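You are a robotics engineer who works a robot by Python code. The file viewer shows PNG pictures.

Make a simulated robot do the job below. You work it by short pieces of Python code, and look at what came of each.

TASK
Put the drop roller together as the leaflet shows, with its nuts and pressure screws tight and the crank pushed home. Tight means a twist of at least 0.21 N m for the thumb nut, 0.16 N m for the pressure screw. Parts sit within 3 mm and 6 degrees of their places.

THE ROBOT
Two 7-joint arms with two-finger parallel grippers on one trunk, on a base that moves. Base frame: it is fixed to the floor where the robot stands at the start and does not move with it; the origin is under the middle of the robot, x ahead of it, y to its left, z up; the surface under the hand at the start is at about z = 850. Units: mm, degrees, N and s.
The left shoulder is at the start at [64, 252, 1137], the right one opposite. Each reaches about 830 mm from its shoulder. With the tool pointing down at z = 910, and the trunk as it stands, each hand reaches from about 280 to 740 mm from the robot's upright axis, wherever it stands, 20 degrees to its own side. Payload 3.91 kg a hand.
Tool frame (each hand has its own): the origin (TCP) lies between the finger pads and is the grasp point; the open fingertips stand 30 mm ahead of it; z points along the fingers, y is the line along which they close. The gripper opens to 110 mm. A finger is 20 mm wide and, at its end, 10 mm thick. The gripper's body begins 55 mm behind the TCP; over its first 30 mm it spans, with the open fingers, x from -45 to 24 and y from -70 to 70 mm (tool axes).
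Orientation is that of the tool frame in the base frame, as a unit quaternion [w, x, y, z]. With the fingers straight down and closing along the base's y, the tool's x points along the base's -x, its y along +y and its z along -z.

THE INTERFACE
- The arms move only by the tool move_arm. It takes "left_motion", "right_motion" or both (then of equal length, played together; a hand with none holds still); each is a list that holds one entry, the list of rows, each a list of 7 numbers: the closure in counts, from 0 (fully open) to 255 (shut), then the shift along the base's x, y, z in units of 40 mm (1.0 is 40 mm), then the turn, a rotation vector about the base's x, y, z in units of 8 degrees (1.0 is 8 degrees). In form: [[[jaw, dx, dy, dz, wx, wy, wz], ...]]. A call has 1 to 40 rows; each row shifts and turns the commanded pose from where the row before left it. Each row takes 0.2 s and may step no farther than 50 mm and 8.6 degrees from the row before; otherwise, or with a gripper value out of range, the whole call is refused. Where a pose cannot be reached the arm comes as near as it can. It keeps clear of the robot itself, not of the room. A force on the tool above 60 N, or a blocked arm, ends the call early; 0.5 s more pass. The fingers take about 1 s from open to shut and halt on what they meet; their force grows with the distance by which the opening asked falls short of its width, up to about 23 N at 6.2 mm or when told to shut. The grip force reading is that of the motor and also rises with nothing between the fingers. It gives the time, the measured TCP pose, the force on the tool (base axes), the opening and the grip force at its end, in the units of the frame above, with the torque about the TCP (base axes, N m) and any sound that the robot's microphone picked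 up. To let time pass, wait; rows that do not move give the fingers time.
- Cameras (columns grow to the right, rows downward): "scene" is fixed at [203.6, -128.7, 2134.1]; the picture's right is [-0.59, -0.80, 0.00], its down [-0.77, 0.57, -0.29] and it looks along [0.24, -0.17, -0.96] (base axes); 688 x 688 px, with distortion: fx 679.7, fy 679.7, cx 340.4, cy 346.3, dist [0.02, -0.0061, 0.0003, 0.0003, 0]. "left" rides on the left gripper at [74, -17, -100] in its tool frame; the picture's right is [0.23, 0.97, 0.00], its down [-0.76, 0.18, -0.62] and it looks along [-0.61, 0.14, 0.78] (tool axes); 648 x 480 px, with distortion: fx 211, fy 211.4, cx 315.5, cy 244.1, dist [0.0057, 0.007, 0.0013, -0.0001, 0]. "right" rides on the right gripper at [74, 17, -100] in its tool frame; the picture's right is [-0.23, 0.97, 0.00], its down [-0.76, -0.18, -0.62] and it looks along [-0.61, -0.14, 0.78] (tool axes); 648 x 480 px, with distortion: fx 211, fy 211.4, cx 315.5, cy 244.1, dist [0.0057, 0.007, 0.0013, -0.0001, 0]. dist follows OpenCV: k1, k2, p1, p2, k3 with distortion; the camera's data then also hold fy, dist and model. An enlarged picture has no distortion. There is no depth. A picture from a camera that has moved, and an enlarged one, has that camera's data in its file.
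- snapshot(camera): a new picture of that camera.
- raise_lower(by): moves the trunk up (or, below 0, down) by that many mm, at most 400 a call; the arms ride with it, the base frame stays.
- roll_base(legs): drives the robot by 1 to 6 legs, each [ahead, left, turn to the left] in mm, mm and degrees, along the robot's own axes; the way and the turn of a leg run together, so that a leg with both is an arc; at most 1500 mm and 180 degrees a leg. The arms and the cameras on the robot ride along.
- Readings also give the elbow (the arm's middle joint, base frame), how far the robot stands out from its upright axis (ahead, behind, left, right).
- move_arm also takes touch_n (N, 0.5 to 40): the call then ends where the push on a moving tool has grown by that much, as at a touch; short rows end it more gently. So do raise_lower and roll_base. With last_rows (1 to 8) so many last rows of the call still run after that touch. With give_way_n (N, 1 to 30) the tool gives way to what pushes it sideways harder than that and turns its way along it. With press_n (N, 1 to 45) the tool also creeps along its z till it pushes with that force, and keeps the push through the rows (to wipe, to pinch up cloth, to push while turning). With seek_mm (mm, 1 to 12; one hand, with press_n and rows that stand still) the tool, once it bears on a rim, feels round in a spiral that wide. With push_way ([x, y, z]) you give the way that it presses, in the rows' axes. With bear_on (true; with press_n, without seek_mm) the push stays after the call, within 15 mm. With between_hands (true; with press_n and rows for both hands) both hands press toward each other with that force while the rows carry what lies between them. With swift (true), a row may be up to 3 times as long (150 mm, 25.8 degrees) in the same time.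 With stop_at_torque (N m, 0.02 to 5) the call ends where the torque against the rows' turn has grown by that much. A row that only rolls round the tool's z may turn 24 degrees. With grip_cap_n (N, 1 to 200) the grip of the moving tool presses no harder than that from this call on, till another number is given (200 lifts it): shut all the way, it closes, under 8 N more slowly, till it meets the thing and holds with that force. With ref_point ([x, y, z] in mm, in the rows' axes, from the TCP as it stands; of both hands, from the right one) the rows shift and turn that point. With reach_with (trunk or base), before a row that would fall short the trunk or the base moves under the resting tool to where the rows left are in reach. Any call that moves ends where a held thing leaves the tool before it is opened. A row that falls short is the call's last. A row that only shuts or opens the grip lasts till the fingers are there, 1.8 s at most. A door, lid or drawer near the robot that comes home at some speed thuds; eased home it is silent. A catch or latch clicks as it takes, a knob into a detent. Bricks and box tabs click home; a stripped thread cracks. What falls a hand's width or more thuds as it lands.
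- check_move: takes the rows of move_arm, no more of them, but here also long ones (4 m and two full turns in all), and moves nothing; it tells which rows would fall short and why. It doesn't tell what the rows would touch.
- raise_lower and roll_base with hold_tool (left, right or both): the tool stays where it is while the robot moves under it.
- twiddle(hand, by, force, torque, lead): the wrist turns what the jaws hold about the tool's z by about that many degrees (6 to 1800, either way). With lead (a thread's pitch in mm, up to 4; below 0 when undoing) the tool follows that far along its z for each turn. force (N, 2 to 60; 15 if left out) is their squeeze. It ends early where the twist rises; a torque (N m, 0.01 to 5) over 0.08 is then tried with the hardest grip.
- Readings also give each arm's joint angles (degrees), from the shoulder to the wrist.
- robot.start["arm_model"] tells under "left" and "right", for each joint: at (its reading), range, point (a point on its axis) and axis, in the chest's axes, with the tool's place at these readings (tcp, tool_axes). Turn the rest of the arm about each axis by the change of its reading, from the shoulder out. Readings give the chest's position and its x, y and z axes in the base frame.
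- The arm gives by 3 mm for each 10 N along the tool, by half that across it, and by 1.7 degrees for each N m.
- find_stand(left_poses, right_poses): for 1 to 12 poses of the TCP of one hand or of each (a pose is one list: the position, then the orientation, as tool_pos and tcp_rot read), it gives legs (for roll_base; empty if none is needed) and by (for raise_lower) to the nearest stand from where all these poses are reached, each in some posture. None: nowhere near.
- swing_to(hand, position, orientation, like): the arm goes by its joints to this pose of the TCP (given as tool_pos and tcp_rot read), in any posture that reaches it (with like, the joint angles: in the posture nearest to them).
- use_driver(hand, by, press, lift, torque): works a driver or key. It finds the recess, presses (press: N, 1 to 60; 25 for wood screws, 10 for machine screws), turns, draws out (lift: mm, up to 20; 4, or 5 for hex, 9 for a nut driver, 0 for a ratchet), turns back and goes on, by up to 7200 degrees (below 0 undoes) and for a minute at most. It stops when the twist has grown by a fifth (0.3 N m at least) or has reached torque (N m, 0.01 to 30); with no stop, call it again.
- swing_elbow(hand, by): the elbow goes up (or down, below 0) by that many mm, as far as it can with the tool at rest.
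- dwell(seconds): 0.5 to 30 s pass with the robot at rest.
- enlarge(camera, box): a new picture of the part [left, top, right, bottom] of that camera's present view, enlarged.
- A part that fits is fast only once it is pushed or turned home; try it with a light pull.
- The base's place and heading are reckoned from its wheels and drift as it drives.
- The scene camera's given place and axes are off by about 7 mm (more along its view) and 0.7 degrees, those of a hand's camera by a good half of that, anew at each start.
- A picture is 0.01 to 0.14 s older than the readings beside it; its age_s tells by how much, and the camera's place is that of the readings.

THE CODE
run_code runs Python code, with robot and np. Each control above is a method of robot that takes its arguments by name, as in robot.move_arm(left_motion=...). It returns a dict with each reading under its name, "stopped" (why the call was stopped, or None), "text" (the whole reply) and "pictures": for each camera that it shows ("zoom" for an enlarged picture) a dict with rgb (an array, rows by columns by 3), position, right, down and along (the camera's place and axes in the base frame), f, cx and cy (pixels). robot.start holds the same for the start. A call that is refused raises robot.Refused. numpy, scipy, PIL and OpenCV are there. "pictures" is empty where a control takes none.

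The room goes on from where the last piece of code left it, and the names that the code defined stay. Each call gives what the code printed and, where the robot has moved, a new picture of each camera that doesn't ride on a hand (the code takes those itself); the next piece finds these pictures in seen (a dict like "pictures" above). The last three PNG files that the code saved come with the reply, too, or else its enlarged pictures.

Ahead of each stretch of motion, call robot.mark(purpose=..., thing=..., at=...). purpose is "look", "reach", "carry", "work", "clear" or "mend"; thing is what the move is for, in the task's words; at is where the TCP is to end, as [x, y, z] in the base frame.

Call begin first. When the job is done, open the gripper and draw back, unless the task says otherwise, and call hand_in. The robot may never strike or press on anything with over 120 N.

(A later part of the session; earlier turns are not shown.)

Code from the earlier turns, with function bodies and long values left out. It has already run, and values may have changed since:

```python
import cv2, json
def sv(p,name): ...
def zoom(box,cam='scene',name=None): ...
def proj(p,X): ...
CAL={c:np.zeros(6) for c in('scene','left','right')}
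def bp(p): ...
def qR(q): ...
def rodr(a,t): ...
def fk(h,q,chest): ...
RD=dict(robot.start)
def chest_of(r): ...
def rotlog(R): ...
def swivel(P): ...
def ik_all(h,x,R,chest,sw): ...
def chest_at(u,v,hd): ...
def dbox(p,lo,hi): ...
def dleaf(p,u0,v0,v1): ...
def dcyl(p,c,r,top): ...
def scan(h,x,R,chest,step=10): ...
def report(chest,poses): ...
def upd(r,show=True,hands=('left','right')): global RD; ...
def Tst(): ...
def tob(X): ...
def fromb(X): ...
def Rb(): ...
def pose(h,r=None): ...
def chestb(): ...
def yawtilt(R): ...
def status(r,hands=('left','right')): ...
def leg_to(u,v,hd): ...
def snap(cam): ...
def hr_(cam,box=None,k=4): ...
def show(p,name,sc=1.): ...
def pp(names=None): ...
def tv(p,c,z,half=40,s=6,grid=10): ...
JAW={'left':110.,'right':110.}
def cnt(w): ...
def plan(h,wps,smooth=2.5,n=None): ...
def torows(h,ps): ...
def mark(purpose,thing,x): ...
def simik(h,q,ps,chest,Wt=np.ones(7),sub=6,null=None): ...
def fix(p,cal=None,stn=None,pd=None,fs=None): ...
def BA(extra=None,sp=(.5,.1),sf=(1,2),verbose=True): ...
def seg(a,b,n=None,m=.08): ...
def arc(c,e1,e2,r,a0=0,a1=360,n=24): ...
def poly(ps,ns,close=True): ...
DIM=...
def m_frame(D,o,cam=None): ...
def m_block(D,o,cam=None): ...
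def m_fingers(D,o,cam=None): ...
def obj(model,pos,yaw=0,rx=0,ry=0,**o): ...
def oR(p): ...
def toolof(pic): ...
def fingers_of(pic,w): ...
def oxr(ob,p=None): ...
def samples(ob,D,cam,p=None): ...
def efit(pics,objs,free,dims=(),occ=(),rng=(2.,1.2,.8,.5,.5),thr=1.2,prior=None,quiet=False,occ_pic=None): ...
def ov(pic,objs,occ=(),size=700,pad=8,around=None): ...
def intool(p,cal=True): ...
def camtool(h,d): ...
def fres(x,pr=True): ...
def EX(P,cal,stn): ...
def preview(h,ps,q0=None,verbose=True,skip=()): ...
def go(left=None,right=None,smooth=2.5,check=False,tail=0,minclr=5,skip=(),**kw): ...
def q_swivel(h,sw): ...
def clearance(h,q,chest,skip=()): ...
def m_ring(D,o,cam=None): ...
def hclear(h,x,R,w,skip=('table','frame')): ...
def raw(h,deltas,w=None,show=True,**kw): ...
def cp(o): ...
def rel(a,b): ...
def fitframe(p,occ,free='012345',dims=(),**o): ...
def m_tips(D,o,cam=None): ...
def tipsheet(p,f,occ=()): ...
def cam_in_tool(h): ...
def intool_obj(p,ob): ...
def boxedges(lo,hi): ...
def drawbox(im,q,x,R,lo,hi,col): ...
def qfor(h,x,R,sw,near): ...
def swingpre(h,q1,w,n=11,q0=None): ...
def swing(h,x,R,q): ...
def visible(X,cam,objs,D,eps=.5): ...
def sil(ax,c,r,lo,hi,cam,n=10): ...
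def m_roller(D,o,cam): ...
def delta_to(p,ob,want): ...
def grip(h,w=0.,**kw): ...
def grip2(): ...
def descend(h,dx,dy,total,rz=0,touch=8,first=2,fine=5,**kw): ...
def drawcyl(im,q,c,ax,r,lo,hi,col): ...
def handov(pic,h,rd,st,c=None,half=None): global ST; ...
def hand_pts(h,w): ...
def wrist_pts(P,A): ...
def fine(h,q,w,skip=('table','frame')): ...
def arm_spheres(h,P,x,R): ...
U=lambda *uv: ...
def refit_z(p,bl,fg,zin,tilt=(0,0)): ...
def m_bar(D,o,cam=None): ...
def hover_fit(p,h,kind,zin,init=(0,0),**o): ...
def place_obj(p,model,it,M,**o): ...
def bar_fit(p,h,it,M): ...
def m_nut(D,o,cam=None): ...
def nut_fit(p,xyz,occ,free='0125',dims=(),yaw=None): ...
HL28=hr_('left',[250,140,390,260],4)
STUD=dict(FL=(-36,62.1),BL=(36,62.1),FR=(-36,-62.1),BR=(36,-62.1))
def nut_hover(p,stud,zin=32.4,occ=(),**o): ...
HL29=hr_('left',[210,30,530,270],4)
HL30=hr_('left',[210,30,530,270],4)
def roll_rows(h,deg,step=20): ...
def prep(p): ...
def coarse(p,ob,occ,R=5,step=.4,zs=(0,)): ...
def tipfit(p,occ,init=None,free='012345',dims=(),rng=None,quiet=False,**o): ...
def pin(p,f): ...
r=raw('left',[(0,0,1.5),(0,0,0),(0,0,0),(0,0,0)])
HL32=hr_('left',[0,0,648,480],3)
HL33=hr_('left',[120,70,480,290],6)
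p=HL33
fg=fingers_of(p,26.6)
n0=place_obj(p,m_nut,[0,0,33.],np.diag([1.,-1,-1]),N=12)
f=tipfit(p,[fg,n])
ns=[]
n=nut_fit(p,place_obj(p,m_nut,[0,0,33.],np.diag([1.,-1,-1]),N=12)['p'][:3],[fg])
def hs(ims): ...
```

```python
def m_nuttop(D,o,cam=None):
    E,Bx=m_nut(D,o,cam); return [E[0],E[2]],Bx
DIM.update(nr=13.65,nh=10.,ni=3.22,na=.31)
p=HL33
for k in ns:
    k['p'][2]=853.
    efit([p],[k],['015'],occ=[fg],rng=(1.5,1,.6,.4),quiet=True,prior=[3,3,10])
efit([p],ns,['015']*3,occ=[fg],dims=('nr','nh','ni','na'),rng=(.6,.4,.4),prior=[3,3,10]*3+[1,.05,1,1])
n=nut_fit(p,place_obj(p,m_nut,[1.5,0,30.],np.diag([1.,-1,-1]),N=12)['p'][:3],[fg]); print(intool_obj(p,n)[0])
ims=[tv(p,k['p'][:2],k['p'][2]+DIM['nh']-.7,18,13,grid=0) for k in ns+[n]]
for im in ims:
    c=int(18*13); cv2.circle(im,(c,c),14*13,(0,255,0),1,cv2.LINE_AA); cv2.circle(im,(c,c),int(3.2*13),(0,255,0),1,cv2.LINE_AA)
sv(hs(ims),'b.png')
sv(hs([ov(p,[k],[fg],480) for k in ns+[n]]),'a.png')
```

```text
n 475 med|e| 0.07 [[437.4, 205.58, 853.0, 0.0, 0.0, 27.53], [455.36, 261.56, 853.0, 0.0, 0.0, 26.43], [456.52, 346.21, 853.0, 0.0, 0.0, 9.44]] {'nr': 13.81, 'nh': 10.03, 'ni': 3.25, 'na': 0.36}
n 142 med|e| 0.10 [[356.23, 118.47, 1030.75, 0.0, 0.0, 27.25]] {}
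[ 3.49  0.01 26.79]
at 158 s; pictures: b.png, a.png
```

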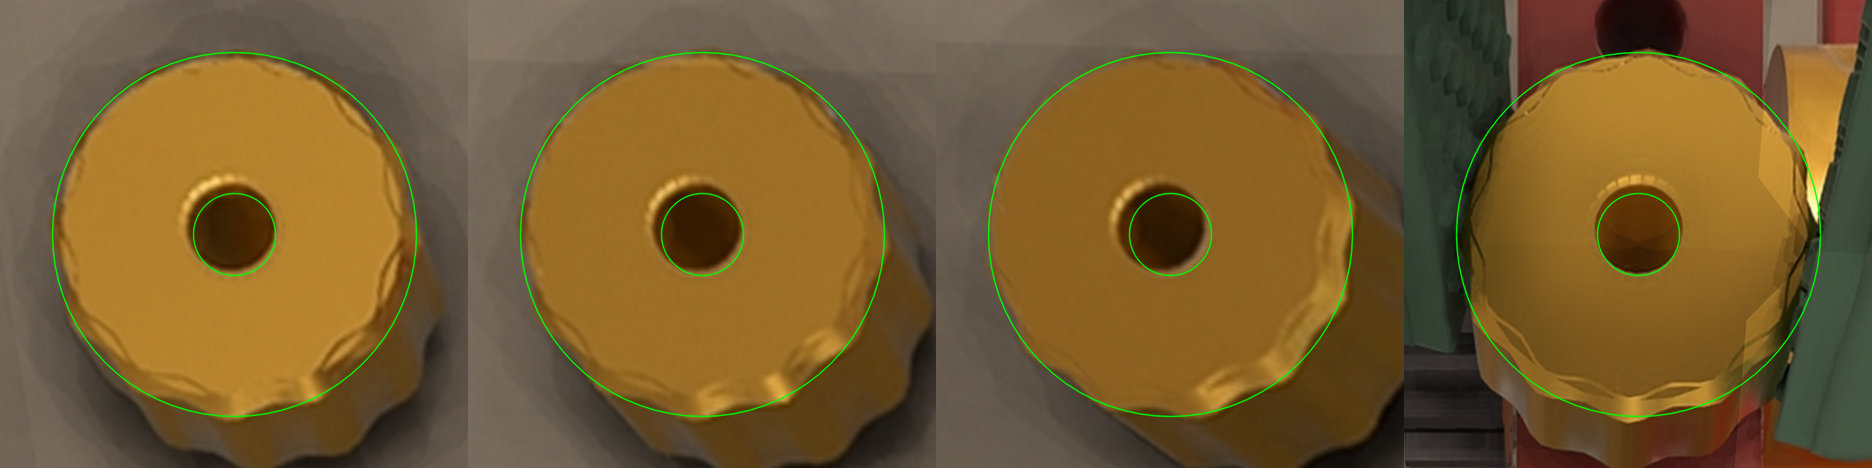

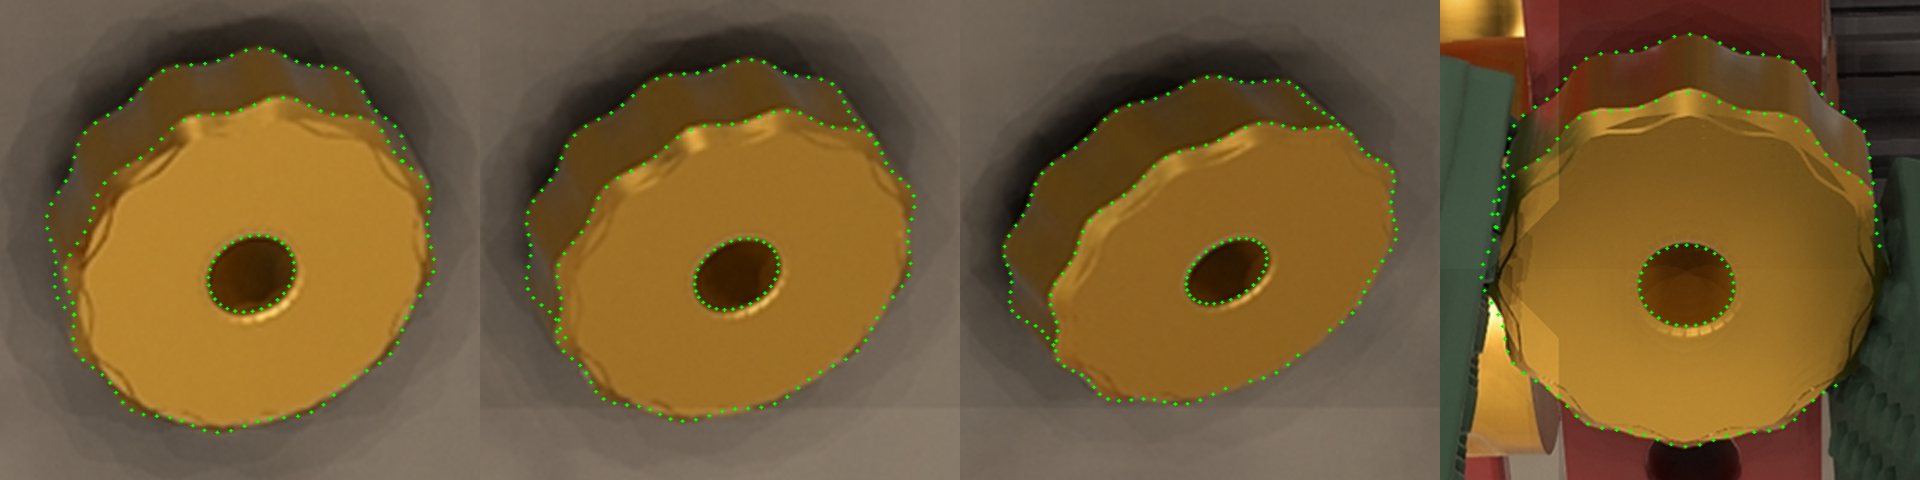

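```python
names=[k for k in globals() if (k.startswith('HL') or k.startswith('HR')) and k[2:].isdigit()]
for nme in names:
    p_=globals()[nme]
    if not isinstance(p_,dict): continue
    q=bp(p_); out=[]
    for xy in [(437.4,205.6),(455.4,261.5),(456.5,346),(389.5,344.6)]:
        X=np.array([[*xy,858.]]); d=X[0]-q['position']
        if d@q['along']<10: out.append(None); continue
        uv=proj(q,X)[0]; H,W_=p_['rgb'].shape[:2]
        out.append((round(np.degrees(np.arctan2(-d[2],np.hypot(d[0],d[1])))),round(np.degrees(np.arctan2(d[1],d[0]))),round(q['f']/(d@q['along']),1)) if 0<uv[0]<W_ and 0<uv[1]<H else None)
    if any(out): print(nme,out)
sv(hs([HL30['rgb'],HL28['rgb']]),'a.png')
```

```text
HL0 [(87, 87, np.float64(2.6)), (81, 77, np.float64(2.4)), (72, 83, np.float64(2.2)), (72, 106, np.float64(2.4))]
HR0 [(52, 80, np.float64(2.2)), (48, 79, np.float64(2.2)), (44, 81, np.float64(2.1)), (44, 88, np.float64(2.3))]
HL1 [(71, 105, np.float64(1.8)), (66, 97, np.float64(1.7)), (59, 95, np.float64(1.5)), (58, 107, np.float64(1.6))]
HR1 [(43, 99, np.float64(1.7)), (41, 97, np.float64(1.6)), (37, 96, np.float64(1.6)), (36, 101, np.float64(1.7))]
HL2 [(71, -17, np.float64(3.2)), (68, 14, np.float64(3.0)), (60, 46, np.float64(2.9)), (66, 69, np.float64(3.4))]
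HL5 [(74, 117, np.float64(3.5)), None, None, None]
HL7 [(59, -71, np.float64(3.1)), None, None, None]
HR8 [(51, 60, np.float64(3.2)), None, None, None]
HL13 [(75, 117, np.float64(3.3)), None, None, None]
HR14 [(53, 60, np.float64(3.0)), (47, 62, np.float64(3.0)), None, None]
HL20 [(74, 115, np.float64(3.5)), None, None, None]
HR22 [(51, 99, np.float64(3.0)), None, None, None]
HR23 [(49, 99, np.float64(3.2)), None, None, None]
HL25 [(77, 98, np.float64(3.0)), (68, 87, np.float64(3.2)), None, None]
HL26 [None, None, (69, 78, np.float64(4.9)), (65, 127, np.float64(4.3))]
HL28 [None, None, None, (59, 127, np.float64(5.5))]
HR28 [(49, 53, np.float64(3.3)), (43, 57, np.float64(3.2)), None, None]
HL29 [(77, 90, np.float64(3.6)), None, None, None]
HL30 [(77, 90, np.float64(3.7)), None, None, None]
HL31 [(60, 27, np.float64(2.5)), (54, 38, np.float64(2.5)), None, None]
HL32 [(60, 27, np.float64(1.9)), (54, 38, np.float64(1.8)), (47, 51, np.float64(1.8)), (51, 63, np.float64(2.1))]
HL33 [(60, 27, np.float64(3.8)), (54, 38, np.float64(3.7)), (47, 51, np.float64(3.7)), (51, 63, np.float64(4.2))]
at 158 s; pictures: a.png
```

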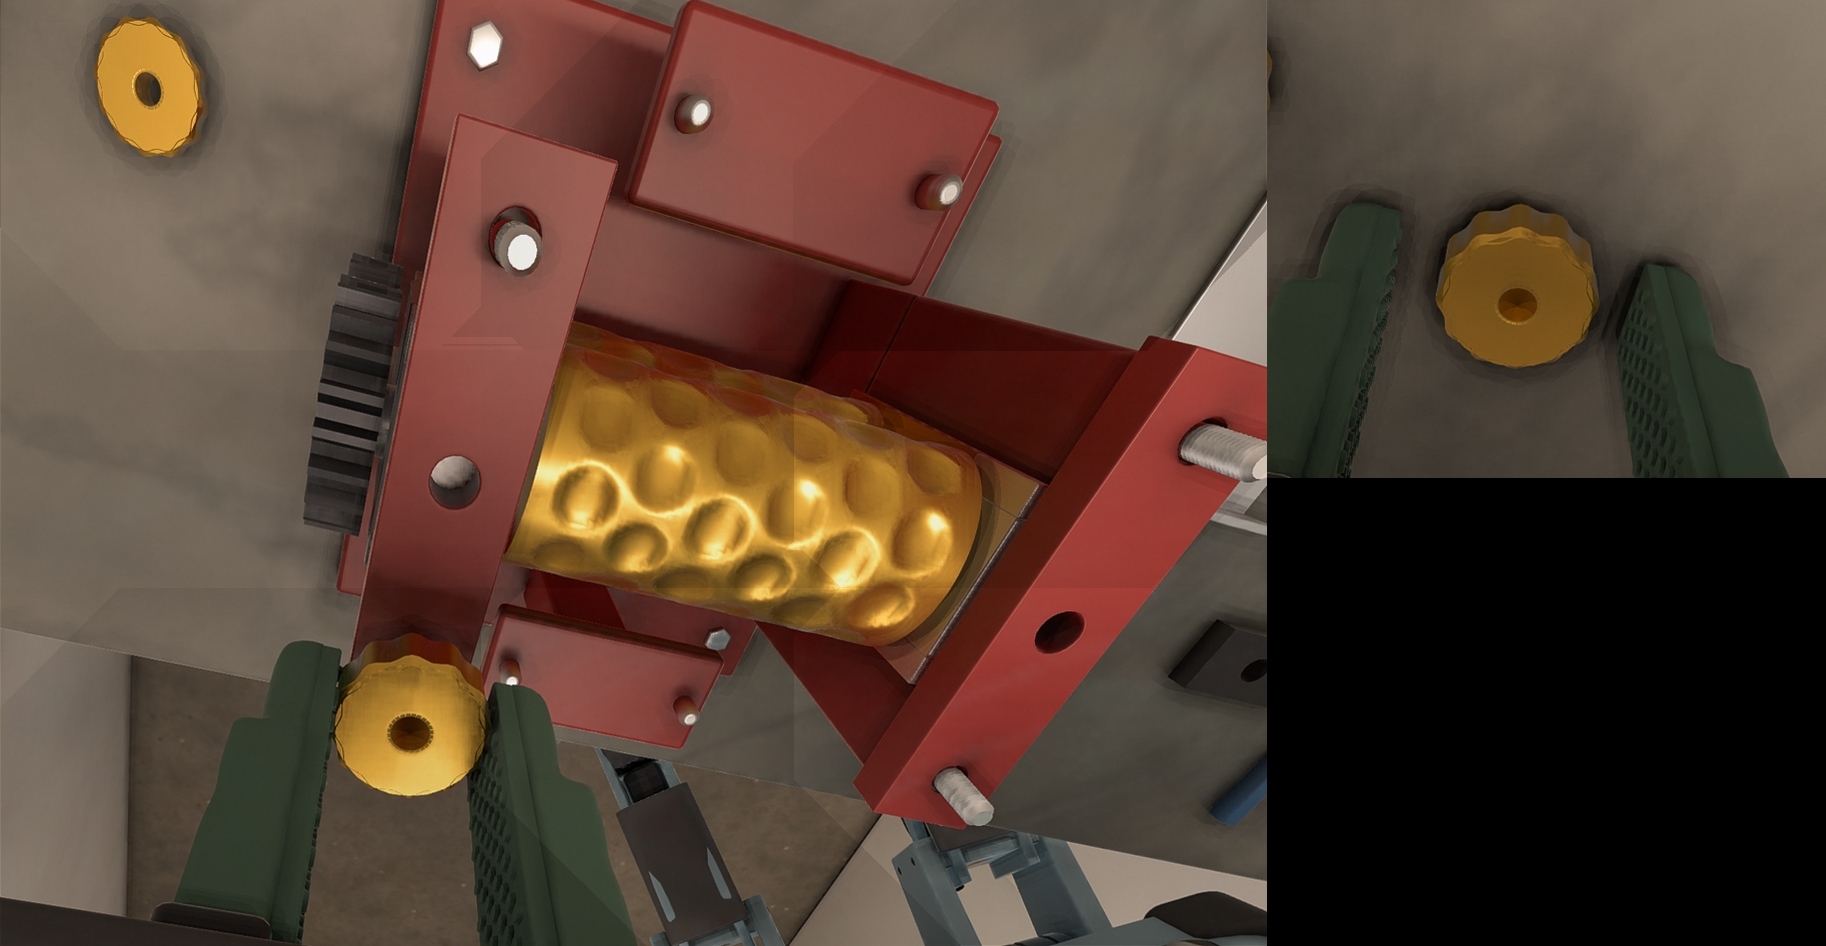

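```python
DIM.update(nr=13.65,nh=10.,ni=3.22,na=.31)
k=obj(m_nuttop,[437.4,205.6,853],27.5,N=12)
res=[]
for p_ in (HL30,HL33,HL29):
    kk=cp(k); efit([p_],[kk],['015'],rng=(2.5,1.5,1,.6,.4),quiet=True,prior=[3,3,10]); 
    X=kk['p'][:3]+[0,0,10]; q=bp(p_); res.append((q['position'],(X-q['position'])/np.linalg.norm(X-q['position']))); print(kk['p'])
def inter(rs):
    A=sum(np.eye(3)-np.outer(d,d) for o,d in rs); b=sum((np.eye(3)-np.outer(d,d))@o for o,d in rs); X=np.linalg.solve(A,b); return X,[np.linalg.norm(np.cross(X-o,d)) for o,d in rs]
print(inter(res[:2]),inter(res[1:]))
z=zoom([160,235,225,300],'scene'); 
r_=snap('right')
sv(hs([z['rgb'],r_['rgb']]),'a.png')
import os; print(sorted(os.listdir('/workdir/runs/start0'))[:200] if os.path.exists('/workdir/runs/start0') else os.listdir('.'))
```

```text
[437.71 205.76 853.     0.     0.    27.89]
[437.37 205.57 853.     0.     0.    27.59]
[437.22 205.47 853.     0.     0.    27.33]
(array([437.72, 205.83, 862.35]), [np.float64(0.08312054522321936), np.float64(0.08312054522325324)]) (array([437.21, 205.45, 863.3 ]), [np.float64(0.044979963623066284), np.float64(0.04497996362310183)])
['.link', '.mark', '.new', '.shown', 'a.png', 'b.png', 'c.png', 'leaf.png', 'now.json', 'pics', 'printed.txt']
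at 158 s; pictures: a.png
```

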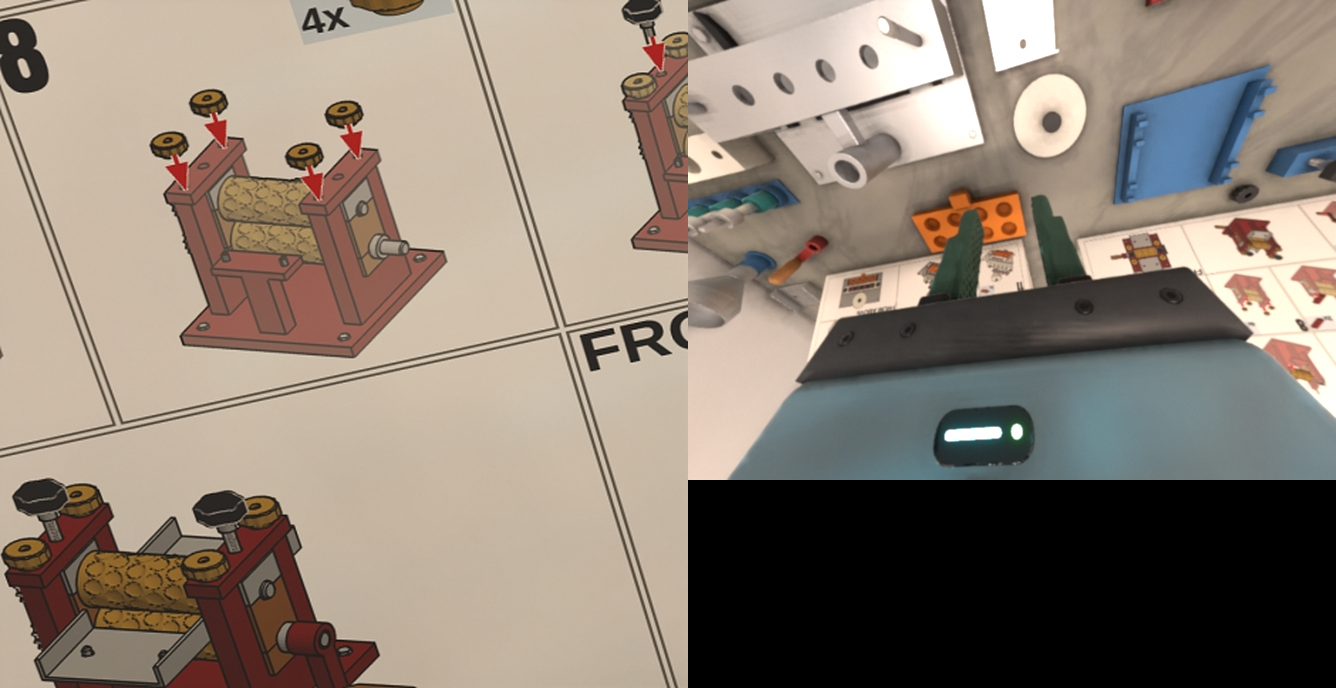

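```python
def look(p,X,half=19,s=24,dist=None):
    q=bp(p); X=np.array(X,float); d=X-q['position']; L=np.linalg.norm(d); d/=L; r=np.cross(d,[0,0,1.]); r/=np.linalg.norm(r); dn=np.cross(d,r)
    a=(np.arange(int(2*half*s))/s-half); A,Bb=np.meshgrid(a,a); P=X+A.reshape(-1,1)*r+Bb.reshape(-1,1)*dn
    uv=proj(q,P).astype(np.float32).reshape(A.shape+(2,)); im=cv2.remap(q['rgb'],uv[...,0],uv[...,1],cv2.INTER_CUBIC)
    return dict(rgb=im,position=q['position'],right=r,down=dn,along=d,f=L*s,cx=half*s,cy=half*s)
L1=look(HL33,ns[0]['p'][:3]+[0,0,5]); L2=look(HL33,n['p'][:3]+[0,0,5])
def gridim(im,st=48):
    im=im.copy()
    for i in range(0,im.shape[0],st):
        im[i,::8]=(0,255,255); im[::8,i]=(0,255,255); cv2.putText(im,str(i),(2,i-2),0,.4,(255,255,0),1); cv2.putText(im,str(i),(i+2,12),0,.4,(255,255,0),1)
    return im
g=lambda im:np.clip((im/255.)**.6*255*1.15,0,255).astype(np.uint8)
sv(hs([gridim(g(L1['rgb'])),gridim(g(L2['rgb']))]),'a.png'); print(L1['along'],L2['along'],L1['f']/24,L2['f']/24)
```

```text
[ 0.45  0.23 -0.86] [ 0.51 -0.04 -0.86] 354.89753538863016 150.56528239857073
at 158 s; pictures: a.png
```

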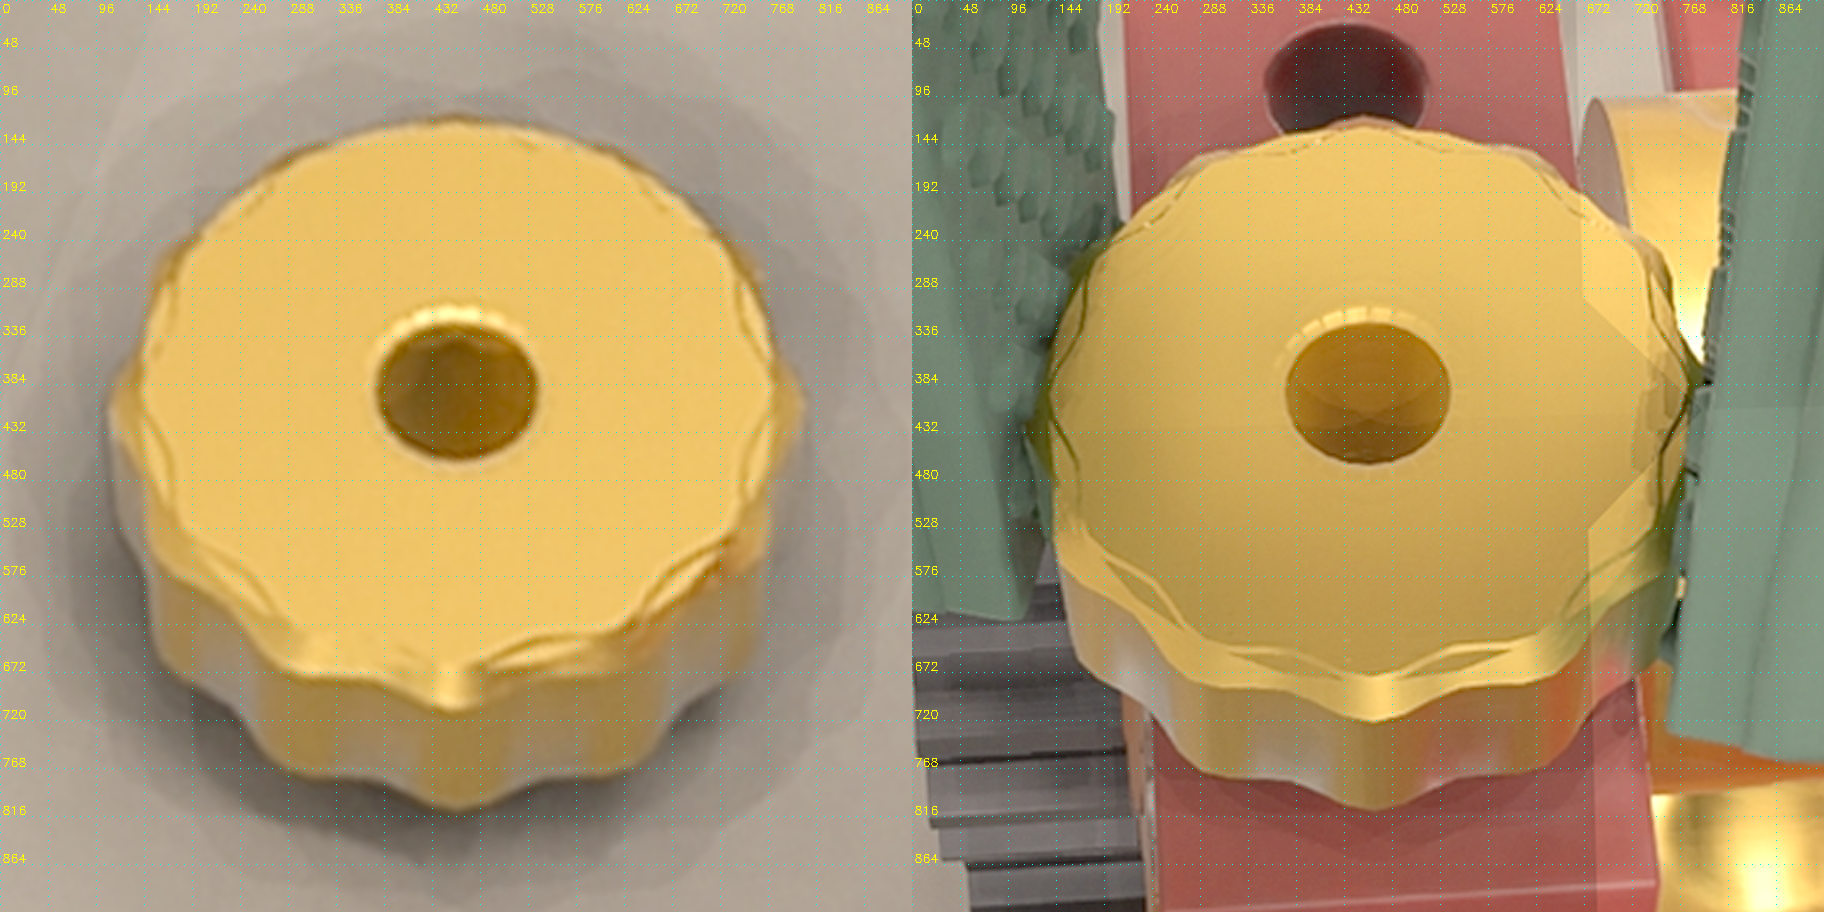

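```python
print(DIM['nr'],DIM['nh'],CAL['left'],cam_in_tool('left')[0])
DIM.update(nr=13.81,nh=10.03,ni=3.25,na=.36)
ims=[]
for nme,w in (('HL28',42),('HL29',26.6),('HL30',26.6),('HL31',26.6),('HL33',26.6)):
    p_=globals()[nme]; fg_=fingers_of(p_,w); k=nut_fit(p_,place_obj(p_,m_nut,[2,0,29.],np.diag([1.,-1,-1]),N=12)['p'][:3],[fg_]); print(nme,intool_obj(p_,k)[0],'tool z',toolof(p_)[0], 'cam',bp(p_)['position'])
    if nme in('HL28','HL29'): ims.append(gridim(g(look(p_,k['p'][:3]+[0,0,5])['rgb'])))
sv(hs(ims),'a.png')
```

```text
13.65 10.0 [ 2.68  2.01 -8.58 -0.27 -0.01 -0.02] [  78.29  -15.23 -107.96]
n 159 med|e| 0.06 [[392.58, 341.52, 854.61, 0.0, 0.0, 5.8]] {}
HL28 [ 3.05 -0.03 27.83] tool z [389.47 344.57 882.9 ] cam [438.17 279.87 990.46]
n 139 med|e| 0.09 [[362.49, 115.52, 1032.74, 0.0, 0.0, 10.68]] {}
HL29 [ 2.78  0.1  28.04] tool z [ 358.94  116.26 1060.5 ] cam [ 437.1   131.29 1169.19]
n 129 med|e| 0.09 [[362.36, 117.07, 1026.56, 0.0, 0.0, 11.36]] {}
HL30 [ 2.73  0.04 28.12] tool z [ 358.23  117.15 1055.  ] cam [ 436.77  133.03 1163.2 ]
n 141 med|e| 0.09 [[355.92, 118.58, 1027.67, 0.0, 0.0, 26.73]] {}
HL31 [ 3.49 -0.02 26.91] tool z [ 358.39  117.55 1055.  ] cam [ 278.25  124.29 1161.66]
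n 142 med|e| 0.11 [[356.24, 118.47, 1030.74, 0.0, 0.0, -2.71]] {}
HL33 [ 3.48  0.01 26.8 ] tool z [ 358.72  117.03 1058.8 ] cam [ 279.1   123.87 1164.95]
at 158 s; pictures: a.png
```

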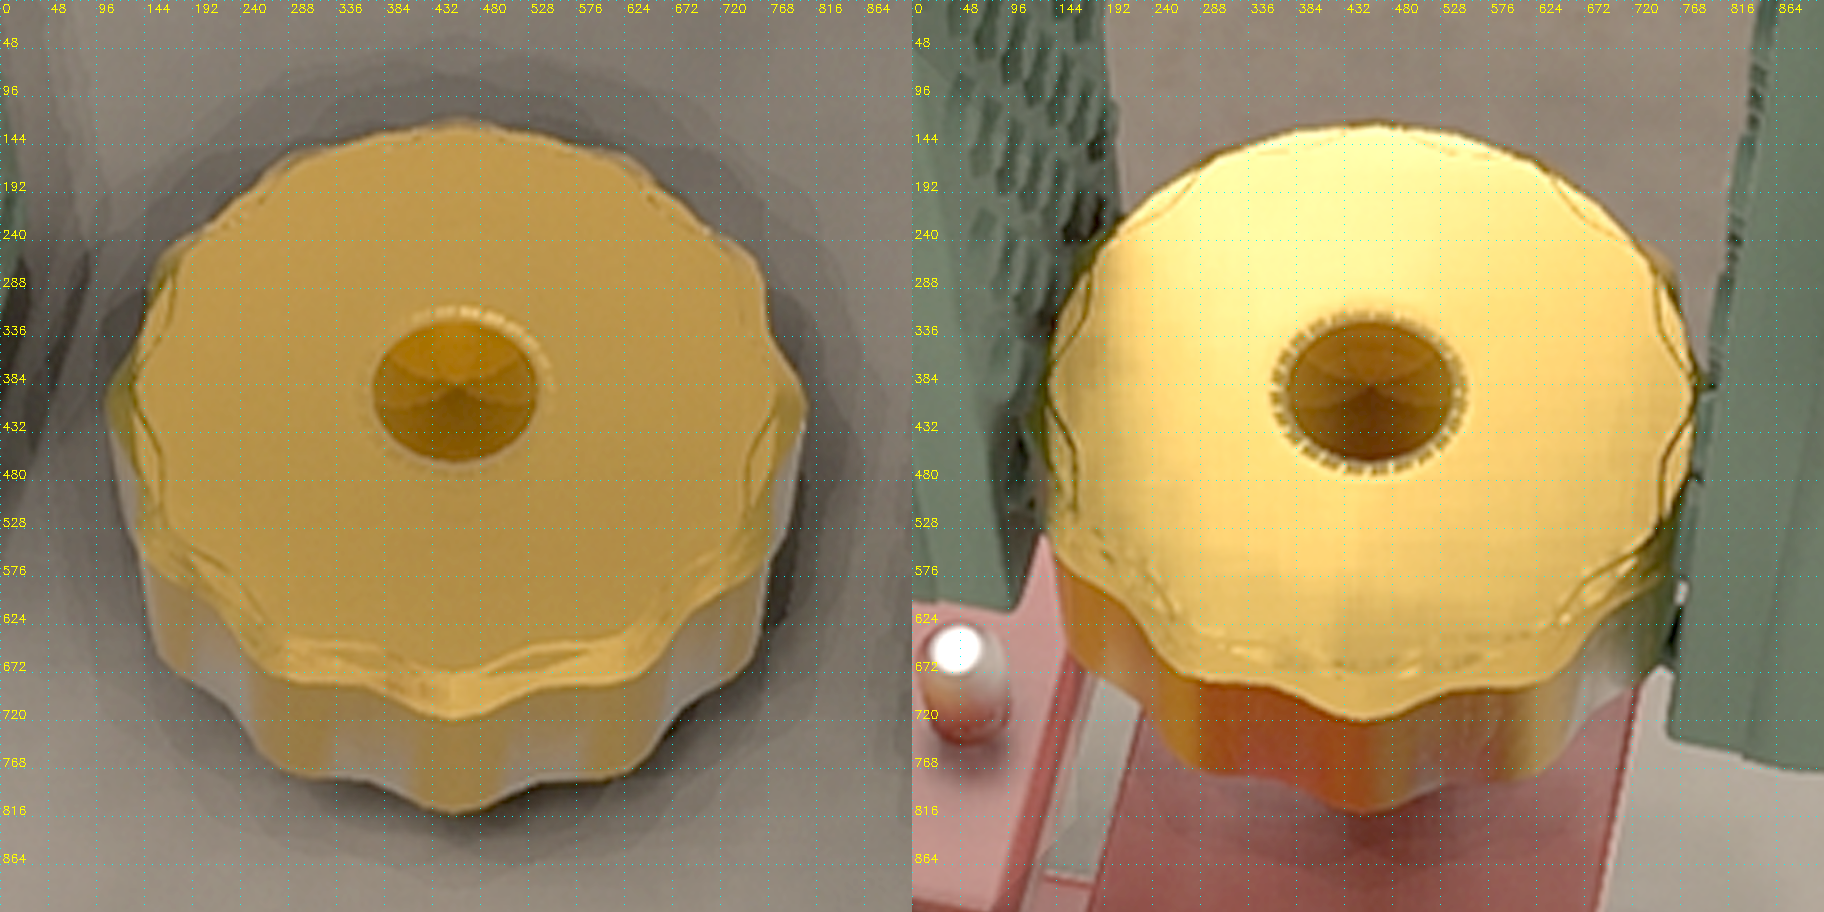

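```python
x0=pose('left')[0]
mark('mend','thumb nut',x0+[1.7,-1.7,-5])
r=raw('left',[(1.7,-1.7,-1.5)],show=False)
r=raw('left',[(0,0,0)]*3,press_n=8,seek_mm=3)
print(r['text'][:600])
```

```text
t 165.2 stopped: stopped in row 3 (left hand): it sank and bears again, or is held from two sides; the commanded pose is now the measured one {'left_mean force': [1.08, 0.46, 6.33], 'right_mean force': [-0.03, -0.03, -0.04], "left joints allow a turn about the tool's z of": [10.0, -330.0], 'the left tool went since the first touch': [0.4, -0.2, -0.3], 'stopped in row 3 (left hand)': 'it sank and bears again, or is held from two sides; the commanded pose is now the measured one'}
 l pos [ 361.02  114.42 1045.1 ] yaw -15.82 tilt [-0.36  0.21] w 26.6 gf 22.8 F [-3.81 -0.75  1.  ] T [0.04 0.07 0.01] 
    q [118.0, 35.0, -74.6, 114.3, -81.6, 104.2, -155.2] sw 99 elb [ 118.  288. 1156.] (69, 'lwallE')
time: 165.2
left_tool_pos: [376.8, -34.6, 1045.1]
left_tcp_rot: [-0.002, 0.332, 0.943, -0.003]
left_wrist_force: [-3.8, 0.8, 1.0]
left_mean force: [1.08, 0.46, 6.33]
left_torque: [0.06, 0.05, 0.01]
left_gripper_width: 26.6
left_grip_force: 22.8
left_joint angles: [118.0, 35.0, -74.6, 114.3, -81.6, 104.2, -155.2]
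left_elbow: [222.4, 218.7, 1155.2]
right_tool_pos: [449.7, -398.0, 1069.2]
right_tcp_rot: [-0.001, 0.199, 0.98, 0.002]
right_wrist_force: [-0.6, 1.1, 0.0]
right_mean force: [-0.03, -0.03, -0.04]
right_torque: [-0.02, 0.02, 0.0]
right_gripper_width: 35.6
right_grip_force: 0.1
right_join
at 165 s; pictures: scene
```

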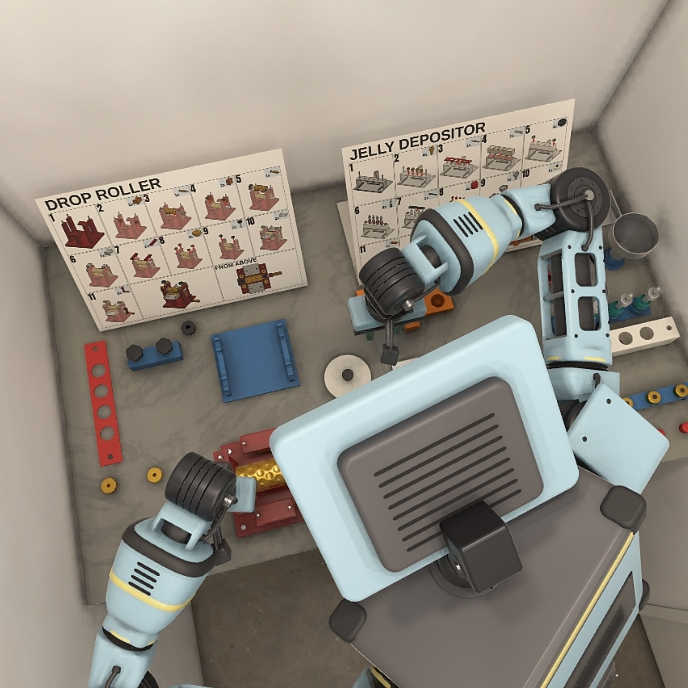

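```python
HL34=hr_('left',[120,70,480,290],5)
p=HL34; fg=fingers_of(p,26.6)
n=nut_fit(p,place_obj(p,m_nut,[3,0,27.],np.diag([1.,-1,-1]),N=12)['p'][:3],[fg])
f=tipfit(p,[fg,n]); print('in tool',intool_obj(p,n)[0],'off',rel(n,f)[0]-[*STUD['FL'],170])
sv(tipsheet(p,f,[fg,n]),'b.png'); sv(ov(p,[n],[fg],900,pad=120),'a.png')
```

```text
n 130 med|e| 0.06 [[360.8, 114.37, 1016.65, 0.0, 0.0, -2.63]] {}
n 45 med|e| 0.05 [[397.2, 51.39, 850.88, -0.21, -0.11, -0.07]] {}
in tool [ 2.87  0.09 27.36] off [-0.17  0.23 -3.94]
at 165 s; pictures: b.png, a.png
```

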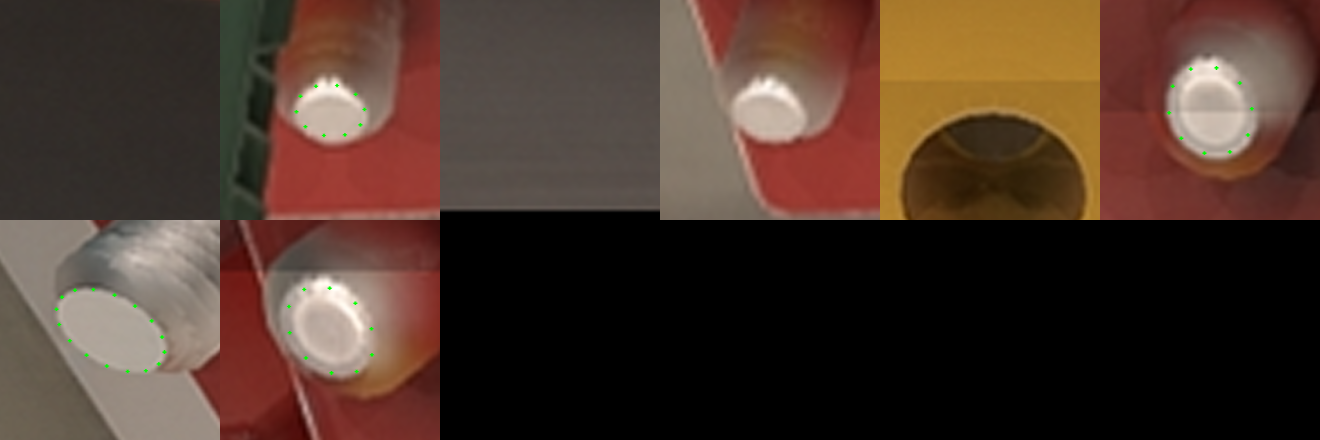

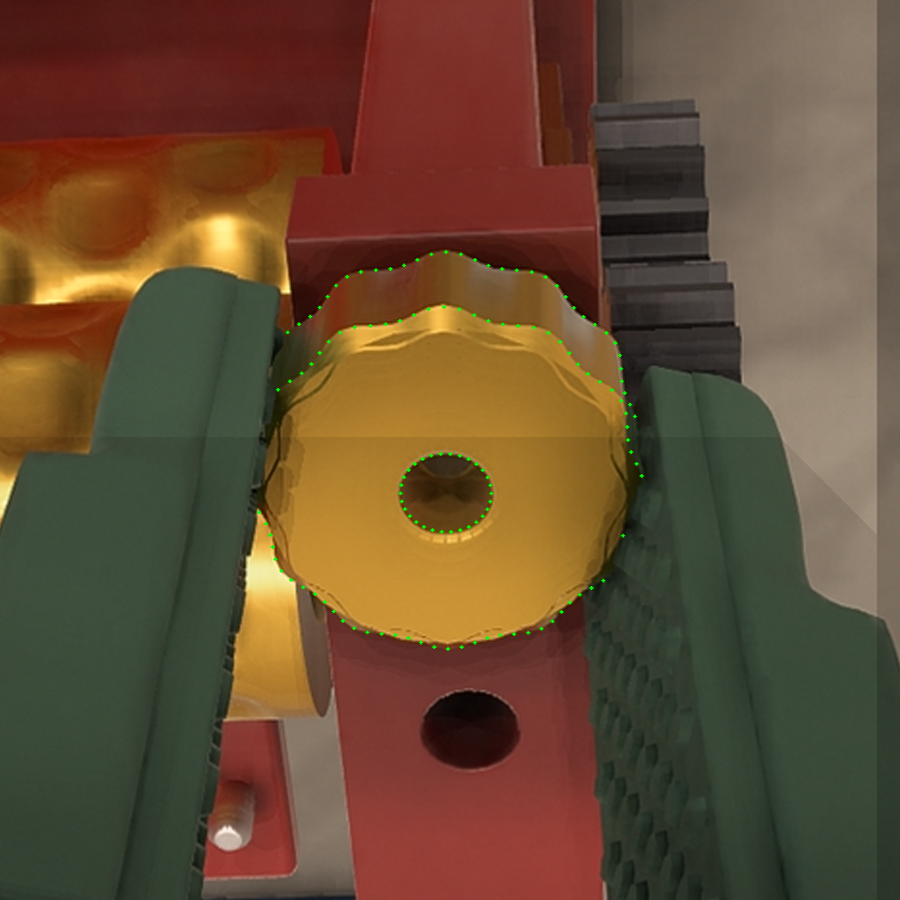

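```python
d=delta_to(p,n,[0,0,27.4]); print(d)
mark('work','thumb nut',pose('left')[0]+d)
r=raw('left',[(0,0,0),(d[0],d[1],0)]+roll_rows('left',-120,20),w=36.,show=False)
status(r,['left'])
r=robot.twiddle(hand='left',by=360,lead=1.0,torque=0.3); upd(r,hands=['left']); print(r['text'][:400])
```

```text
[-2.74  0.87  0.04]
t 167.5 stopped: None {"left joints allow a turn about the tool's z of": [130.0, -210.0]}
 l pos [ 361.93  116.11 1044.7 ] yaw 104.62 tilt [-0.21  0.36] w 35.8 gf 0.1 F [0.25 0.43 0.2 ] T [ 0.   -0.01  0.01] 
    q [125.8, 36.4, -84.4, 114.5, -77.9, 97.0, -36.2] sw 90 elb [ 108.  287. 1191.] (68, 'lwallE')
t 192.2 stopped: None {'left_mean force': [0.03, 0.03, -0.19], 'right_mean force': [0.25, -0.14, -0.29], 'fingers rolled': 360.0, 'strokes': 4}
 l pos [ 357.59  116.88 1043.8 ] yaw 104.46 tilt [-0.31  0.66] w 41.9 gf 0.1 F [-0.37 -0.16  1.  ] T [-0.01 -0.    0.02] 
    q [110.6, 33.6, -67.1, 114.7, -85.1, 110.2, -34.5] sw 106 elb [ 124.  284. 1127.] (69, 'lwallE')
time: 192.2
left_tool_pos: [374.6, -31.0, 1043.8]
left_tcp_rot: [-0.005, -0.653, 0.758, 0.004]
left_wrist_force: [-0.4, 0.0, 1.0]
left_mean force: [0.03, 0.03, -0.19]
left_torque: [-0.01, 0.0, 0.02]
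left_gripper_width: 41.9
left_grip_force: 0.1
left_joint angles: [110.6, 33.6, -67.1, 114.7, -85.1, 110.2, -34.5]
left_elbow: [227.0, 213.2, 1125.4]
right_tool_pos: [450.2, -397.9, 1068.8]
right_tcp_ro
at 192 s; pictures: scene
```

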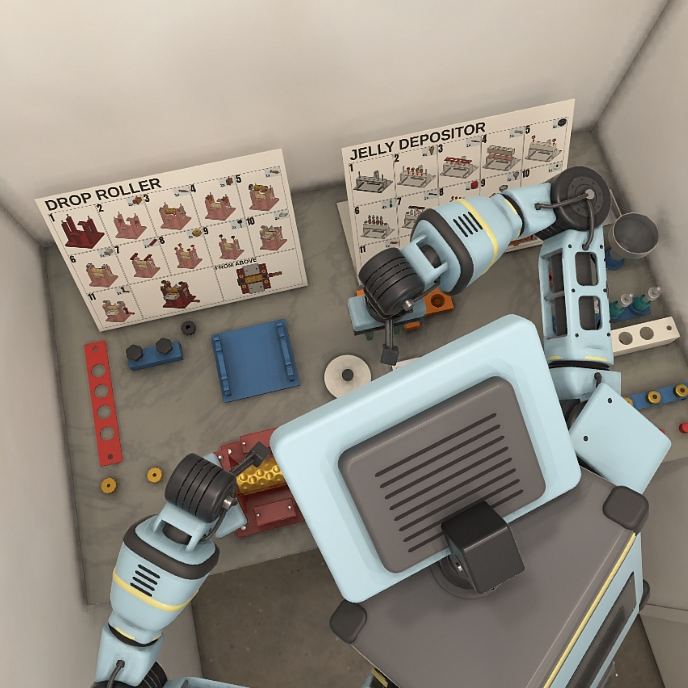

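```python
JAW['left']=41.9
def nut_on(stud,zg,box=(120,70,480,290),k=5,w=None,occ=()):
    p=hr_('left',list(box),k); fg=fingers_of(p,w or RD['left_gripper_width'])
    n=nut_fit(p,place_obj(p,m_nut,[0,0,zg],np.diag([1.,-1,-1]),N=12)['p'][:3],[fg])
    f=tipfit(p,[fg,n]+list(occ)); off=rel(n,f)[0]-[*STUD[stud],170]; print('in tool',intool_obj(p,n)[0],'off',off)
    return p,n,f,fg,off
HL35,n,f,fg,off=nut_on('FL',27.4)
sv(tipsheet(HL35,f,[fg,n]),'b.png'); sv(ov(HL35,[n],[fg],900,pad=200),'a.png')
```

```text
n 157 med|e| 0.06 [[359.43, 115.93, 1015.32, 0.0, 0.0, 28.96]] {}
n 46 med|e| 0.05 [[395.81, 54.51, 850.99, 0.29, -0.19, -0.03]] {}
in tool [-0.07 -0.03 27.04] off [ 0.12  0.12 -5.86]
at 192 s; pictures: b.png, a.png
```

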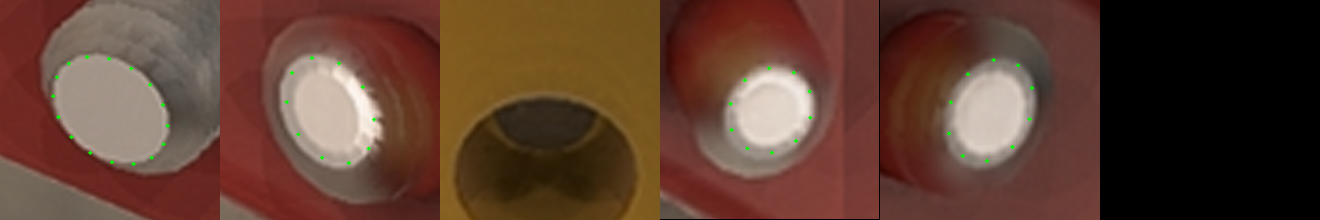

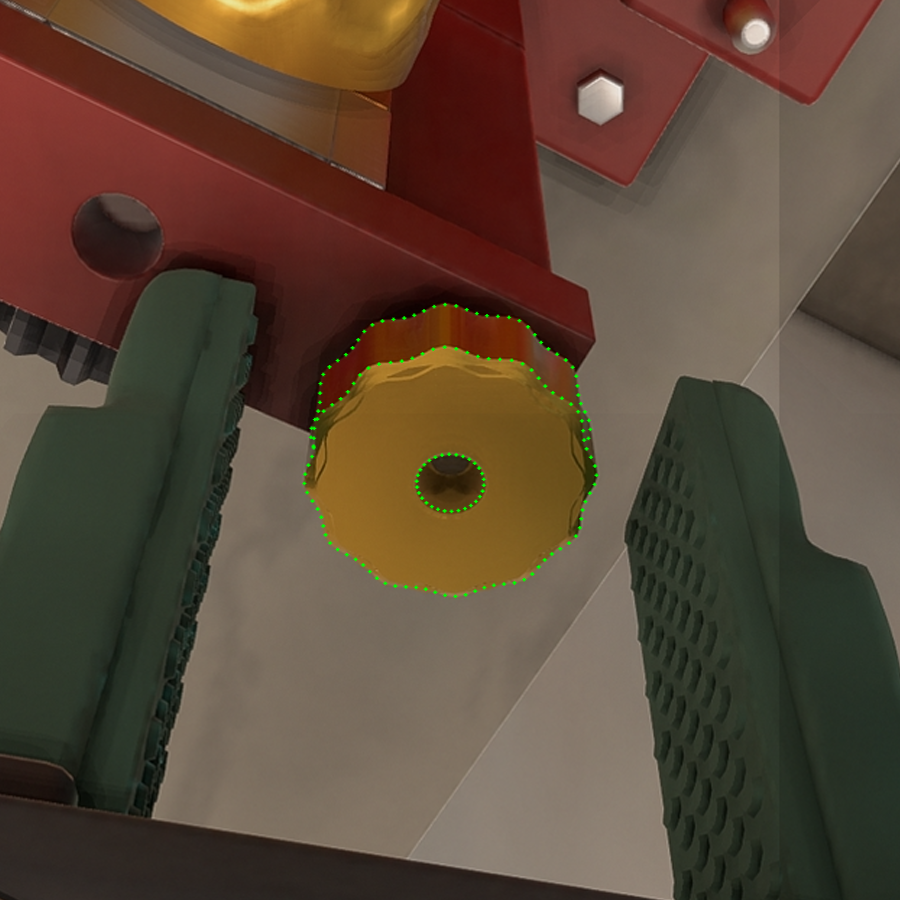

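```python
mark('work','thumb nut',pose('left')[0]+[0,0,-5])
r=robot.twiddle(hand='left',by=1800,lead=1.0,torque=0.3); upd(r,hands=['left']); print(r['text'][-700:]); JAW['left']=RD['left_gripper_width']
HL36,n,f,fg,off=nut_on('FL',27.4)
sv(ov(HL36,[n],[fg],900,pad=200),'a.png')
```

```text
t 260.1 stopped: None {'left_mean force': [-0.01, 0.16, 0.04], 'right_mean force': [-0.1, 0.12, 0.07], 'fingers rolled': 1190.0, 'strokes': 8}
 l pos [ 360.04  115.96 1040.9 ] yaw -6.36 tilt [0.03 0.58] w 41.9 gf 0.1 F [-0.13  0.05  0.  ] T [0.02 0.01 0.  ] 
    q [105.2, 31.4, -61.1, 115.0, -88.6, 115.3, -144.7] sw 112 elb [ 133.  278. 1101.] (71, 'lwallE')
1, 115.0, -88.6, 115.3, -144.7]
left_elbow: [229.0, 206.1, 1099.9]
right_tool_pos: [450.2, -397.9, 1068.9]
right_tcp_rot: [-0.001, 0.199, 0.98, 0.001]
right_wrist_force: [-0.2, 0.5, -0.1]
right_mean force: [-0.1, 0.12, 0.07]
right_torque: [-0.01, 0.02, 0.0]
right_gripper_width: 35.6
right_grip_force: 0.0
right_joint angles: [134.8, 56.5, -89.1, 124.9, -71.9, 97.3, -70.3]
right_elbow: [406.8, -697.3, 1209.1]
trunk travel left (down, up): [-407.0, 108.0]
robot x, y, heading: [7.8, -284.8, 16.9]
stands out: [485.0, 288.0, 477.0, 577.0]
chest position: [49.2, -272.0, 1152.4]
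chest axes: [[0.8581, 0.2632, -0.4408], [-0.2933, 0.956, 0.0], [0.4214, 0.1293, 0.8976]]
fingers rolled: 1190.0
strokes: 8
n 157 med|e| 0.06 [[360.04, 115.79, 1013.52, 0.0, 0.0, 10.92]] {}
n 42 med|e| 0.14 [[394.74, 55.43, 850.68, 0.12, 0.12, -0.18]] {}
in tool [ 0.07  0.09 26.88] off [ 0.77 -1.52 -7.36]
at 260 s; pictures: scene, a.png
```

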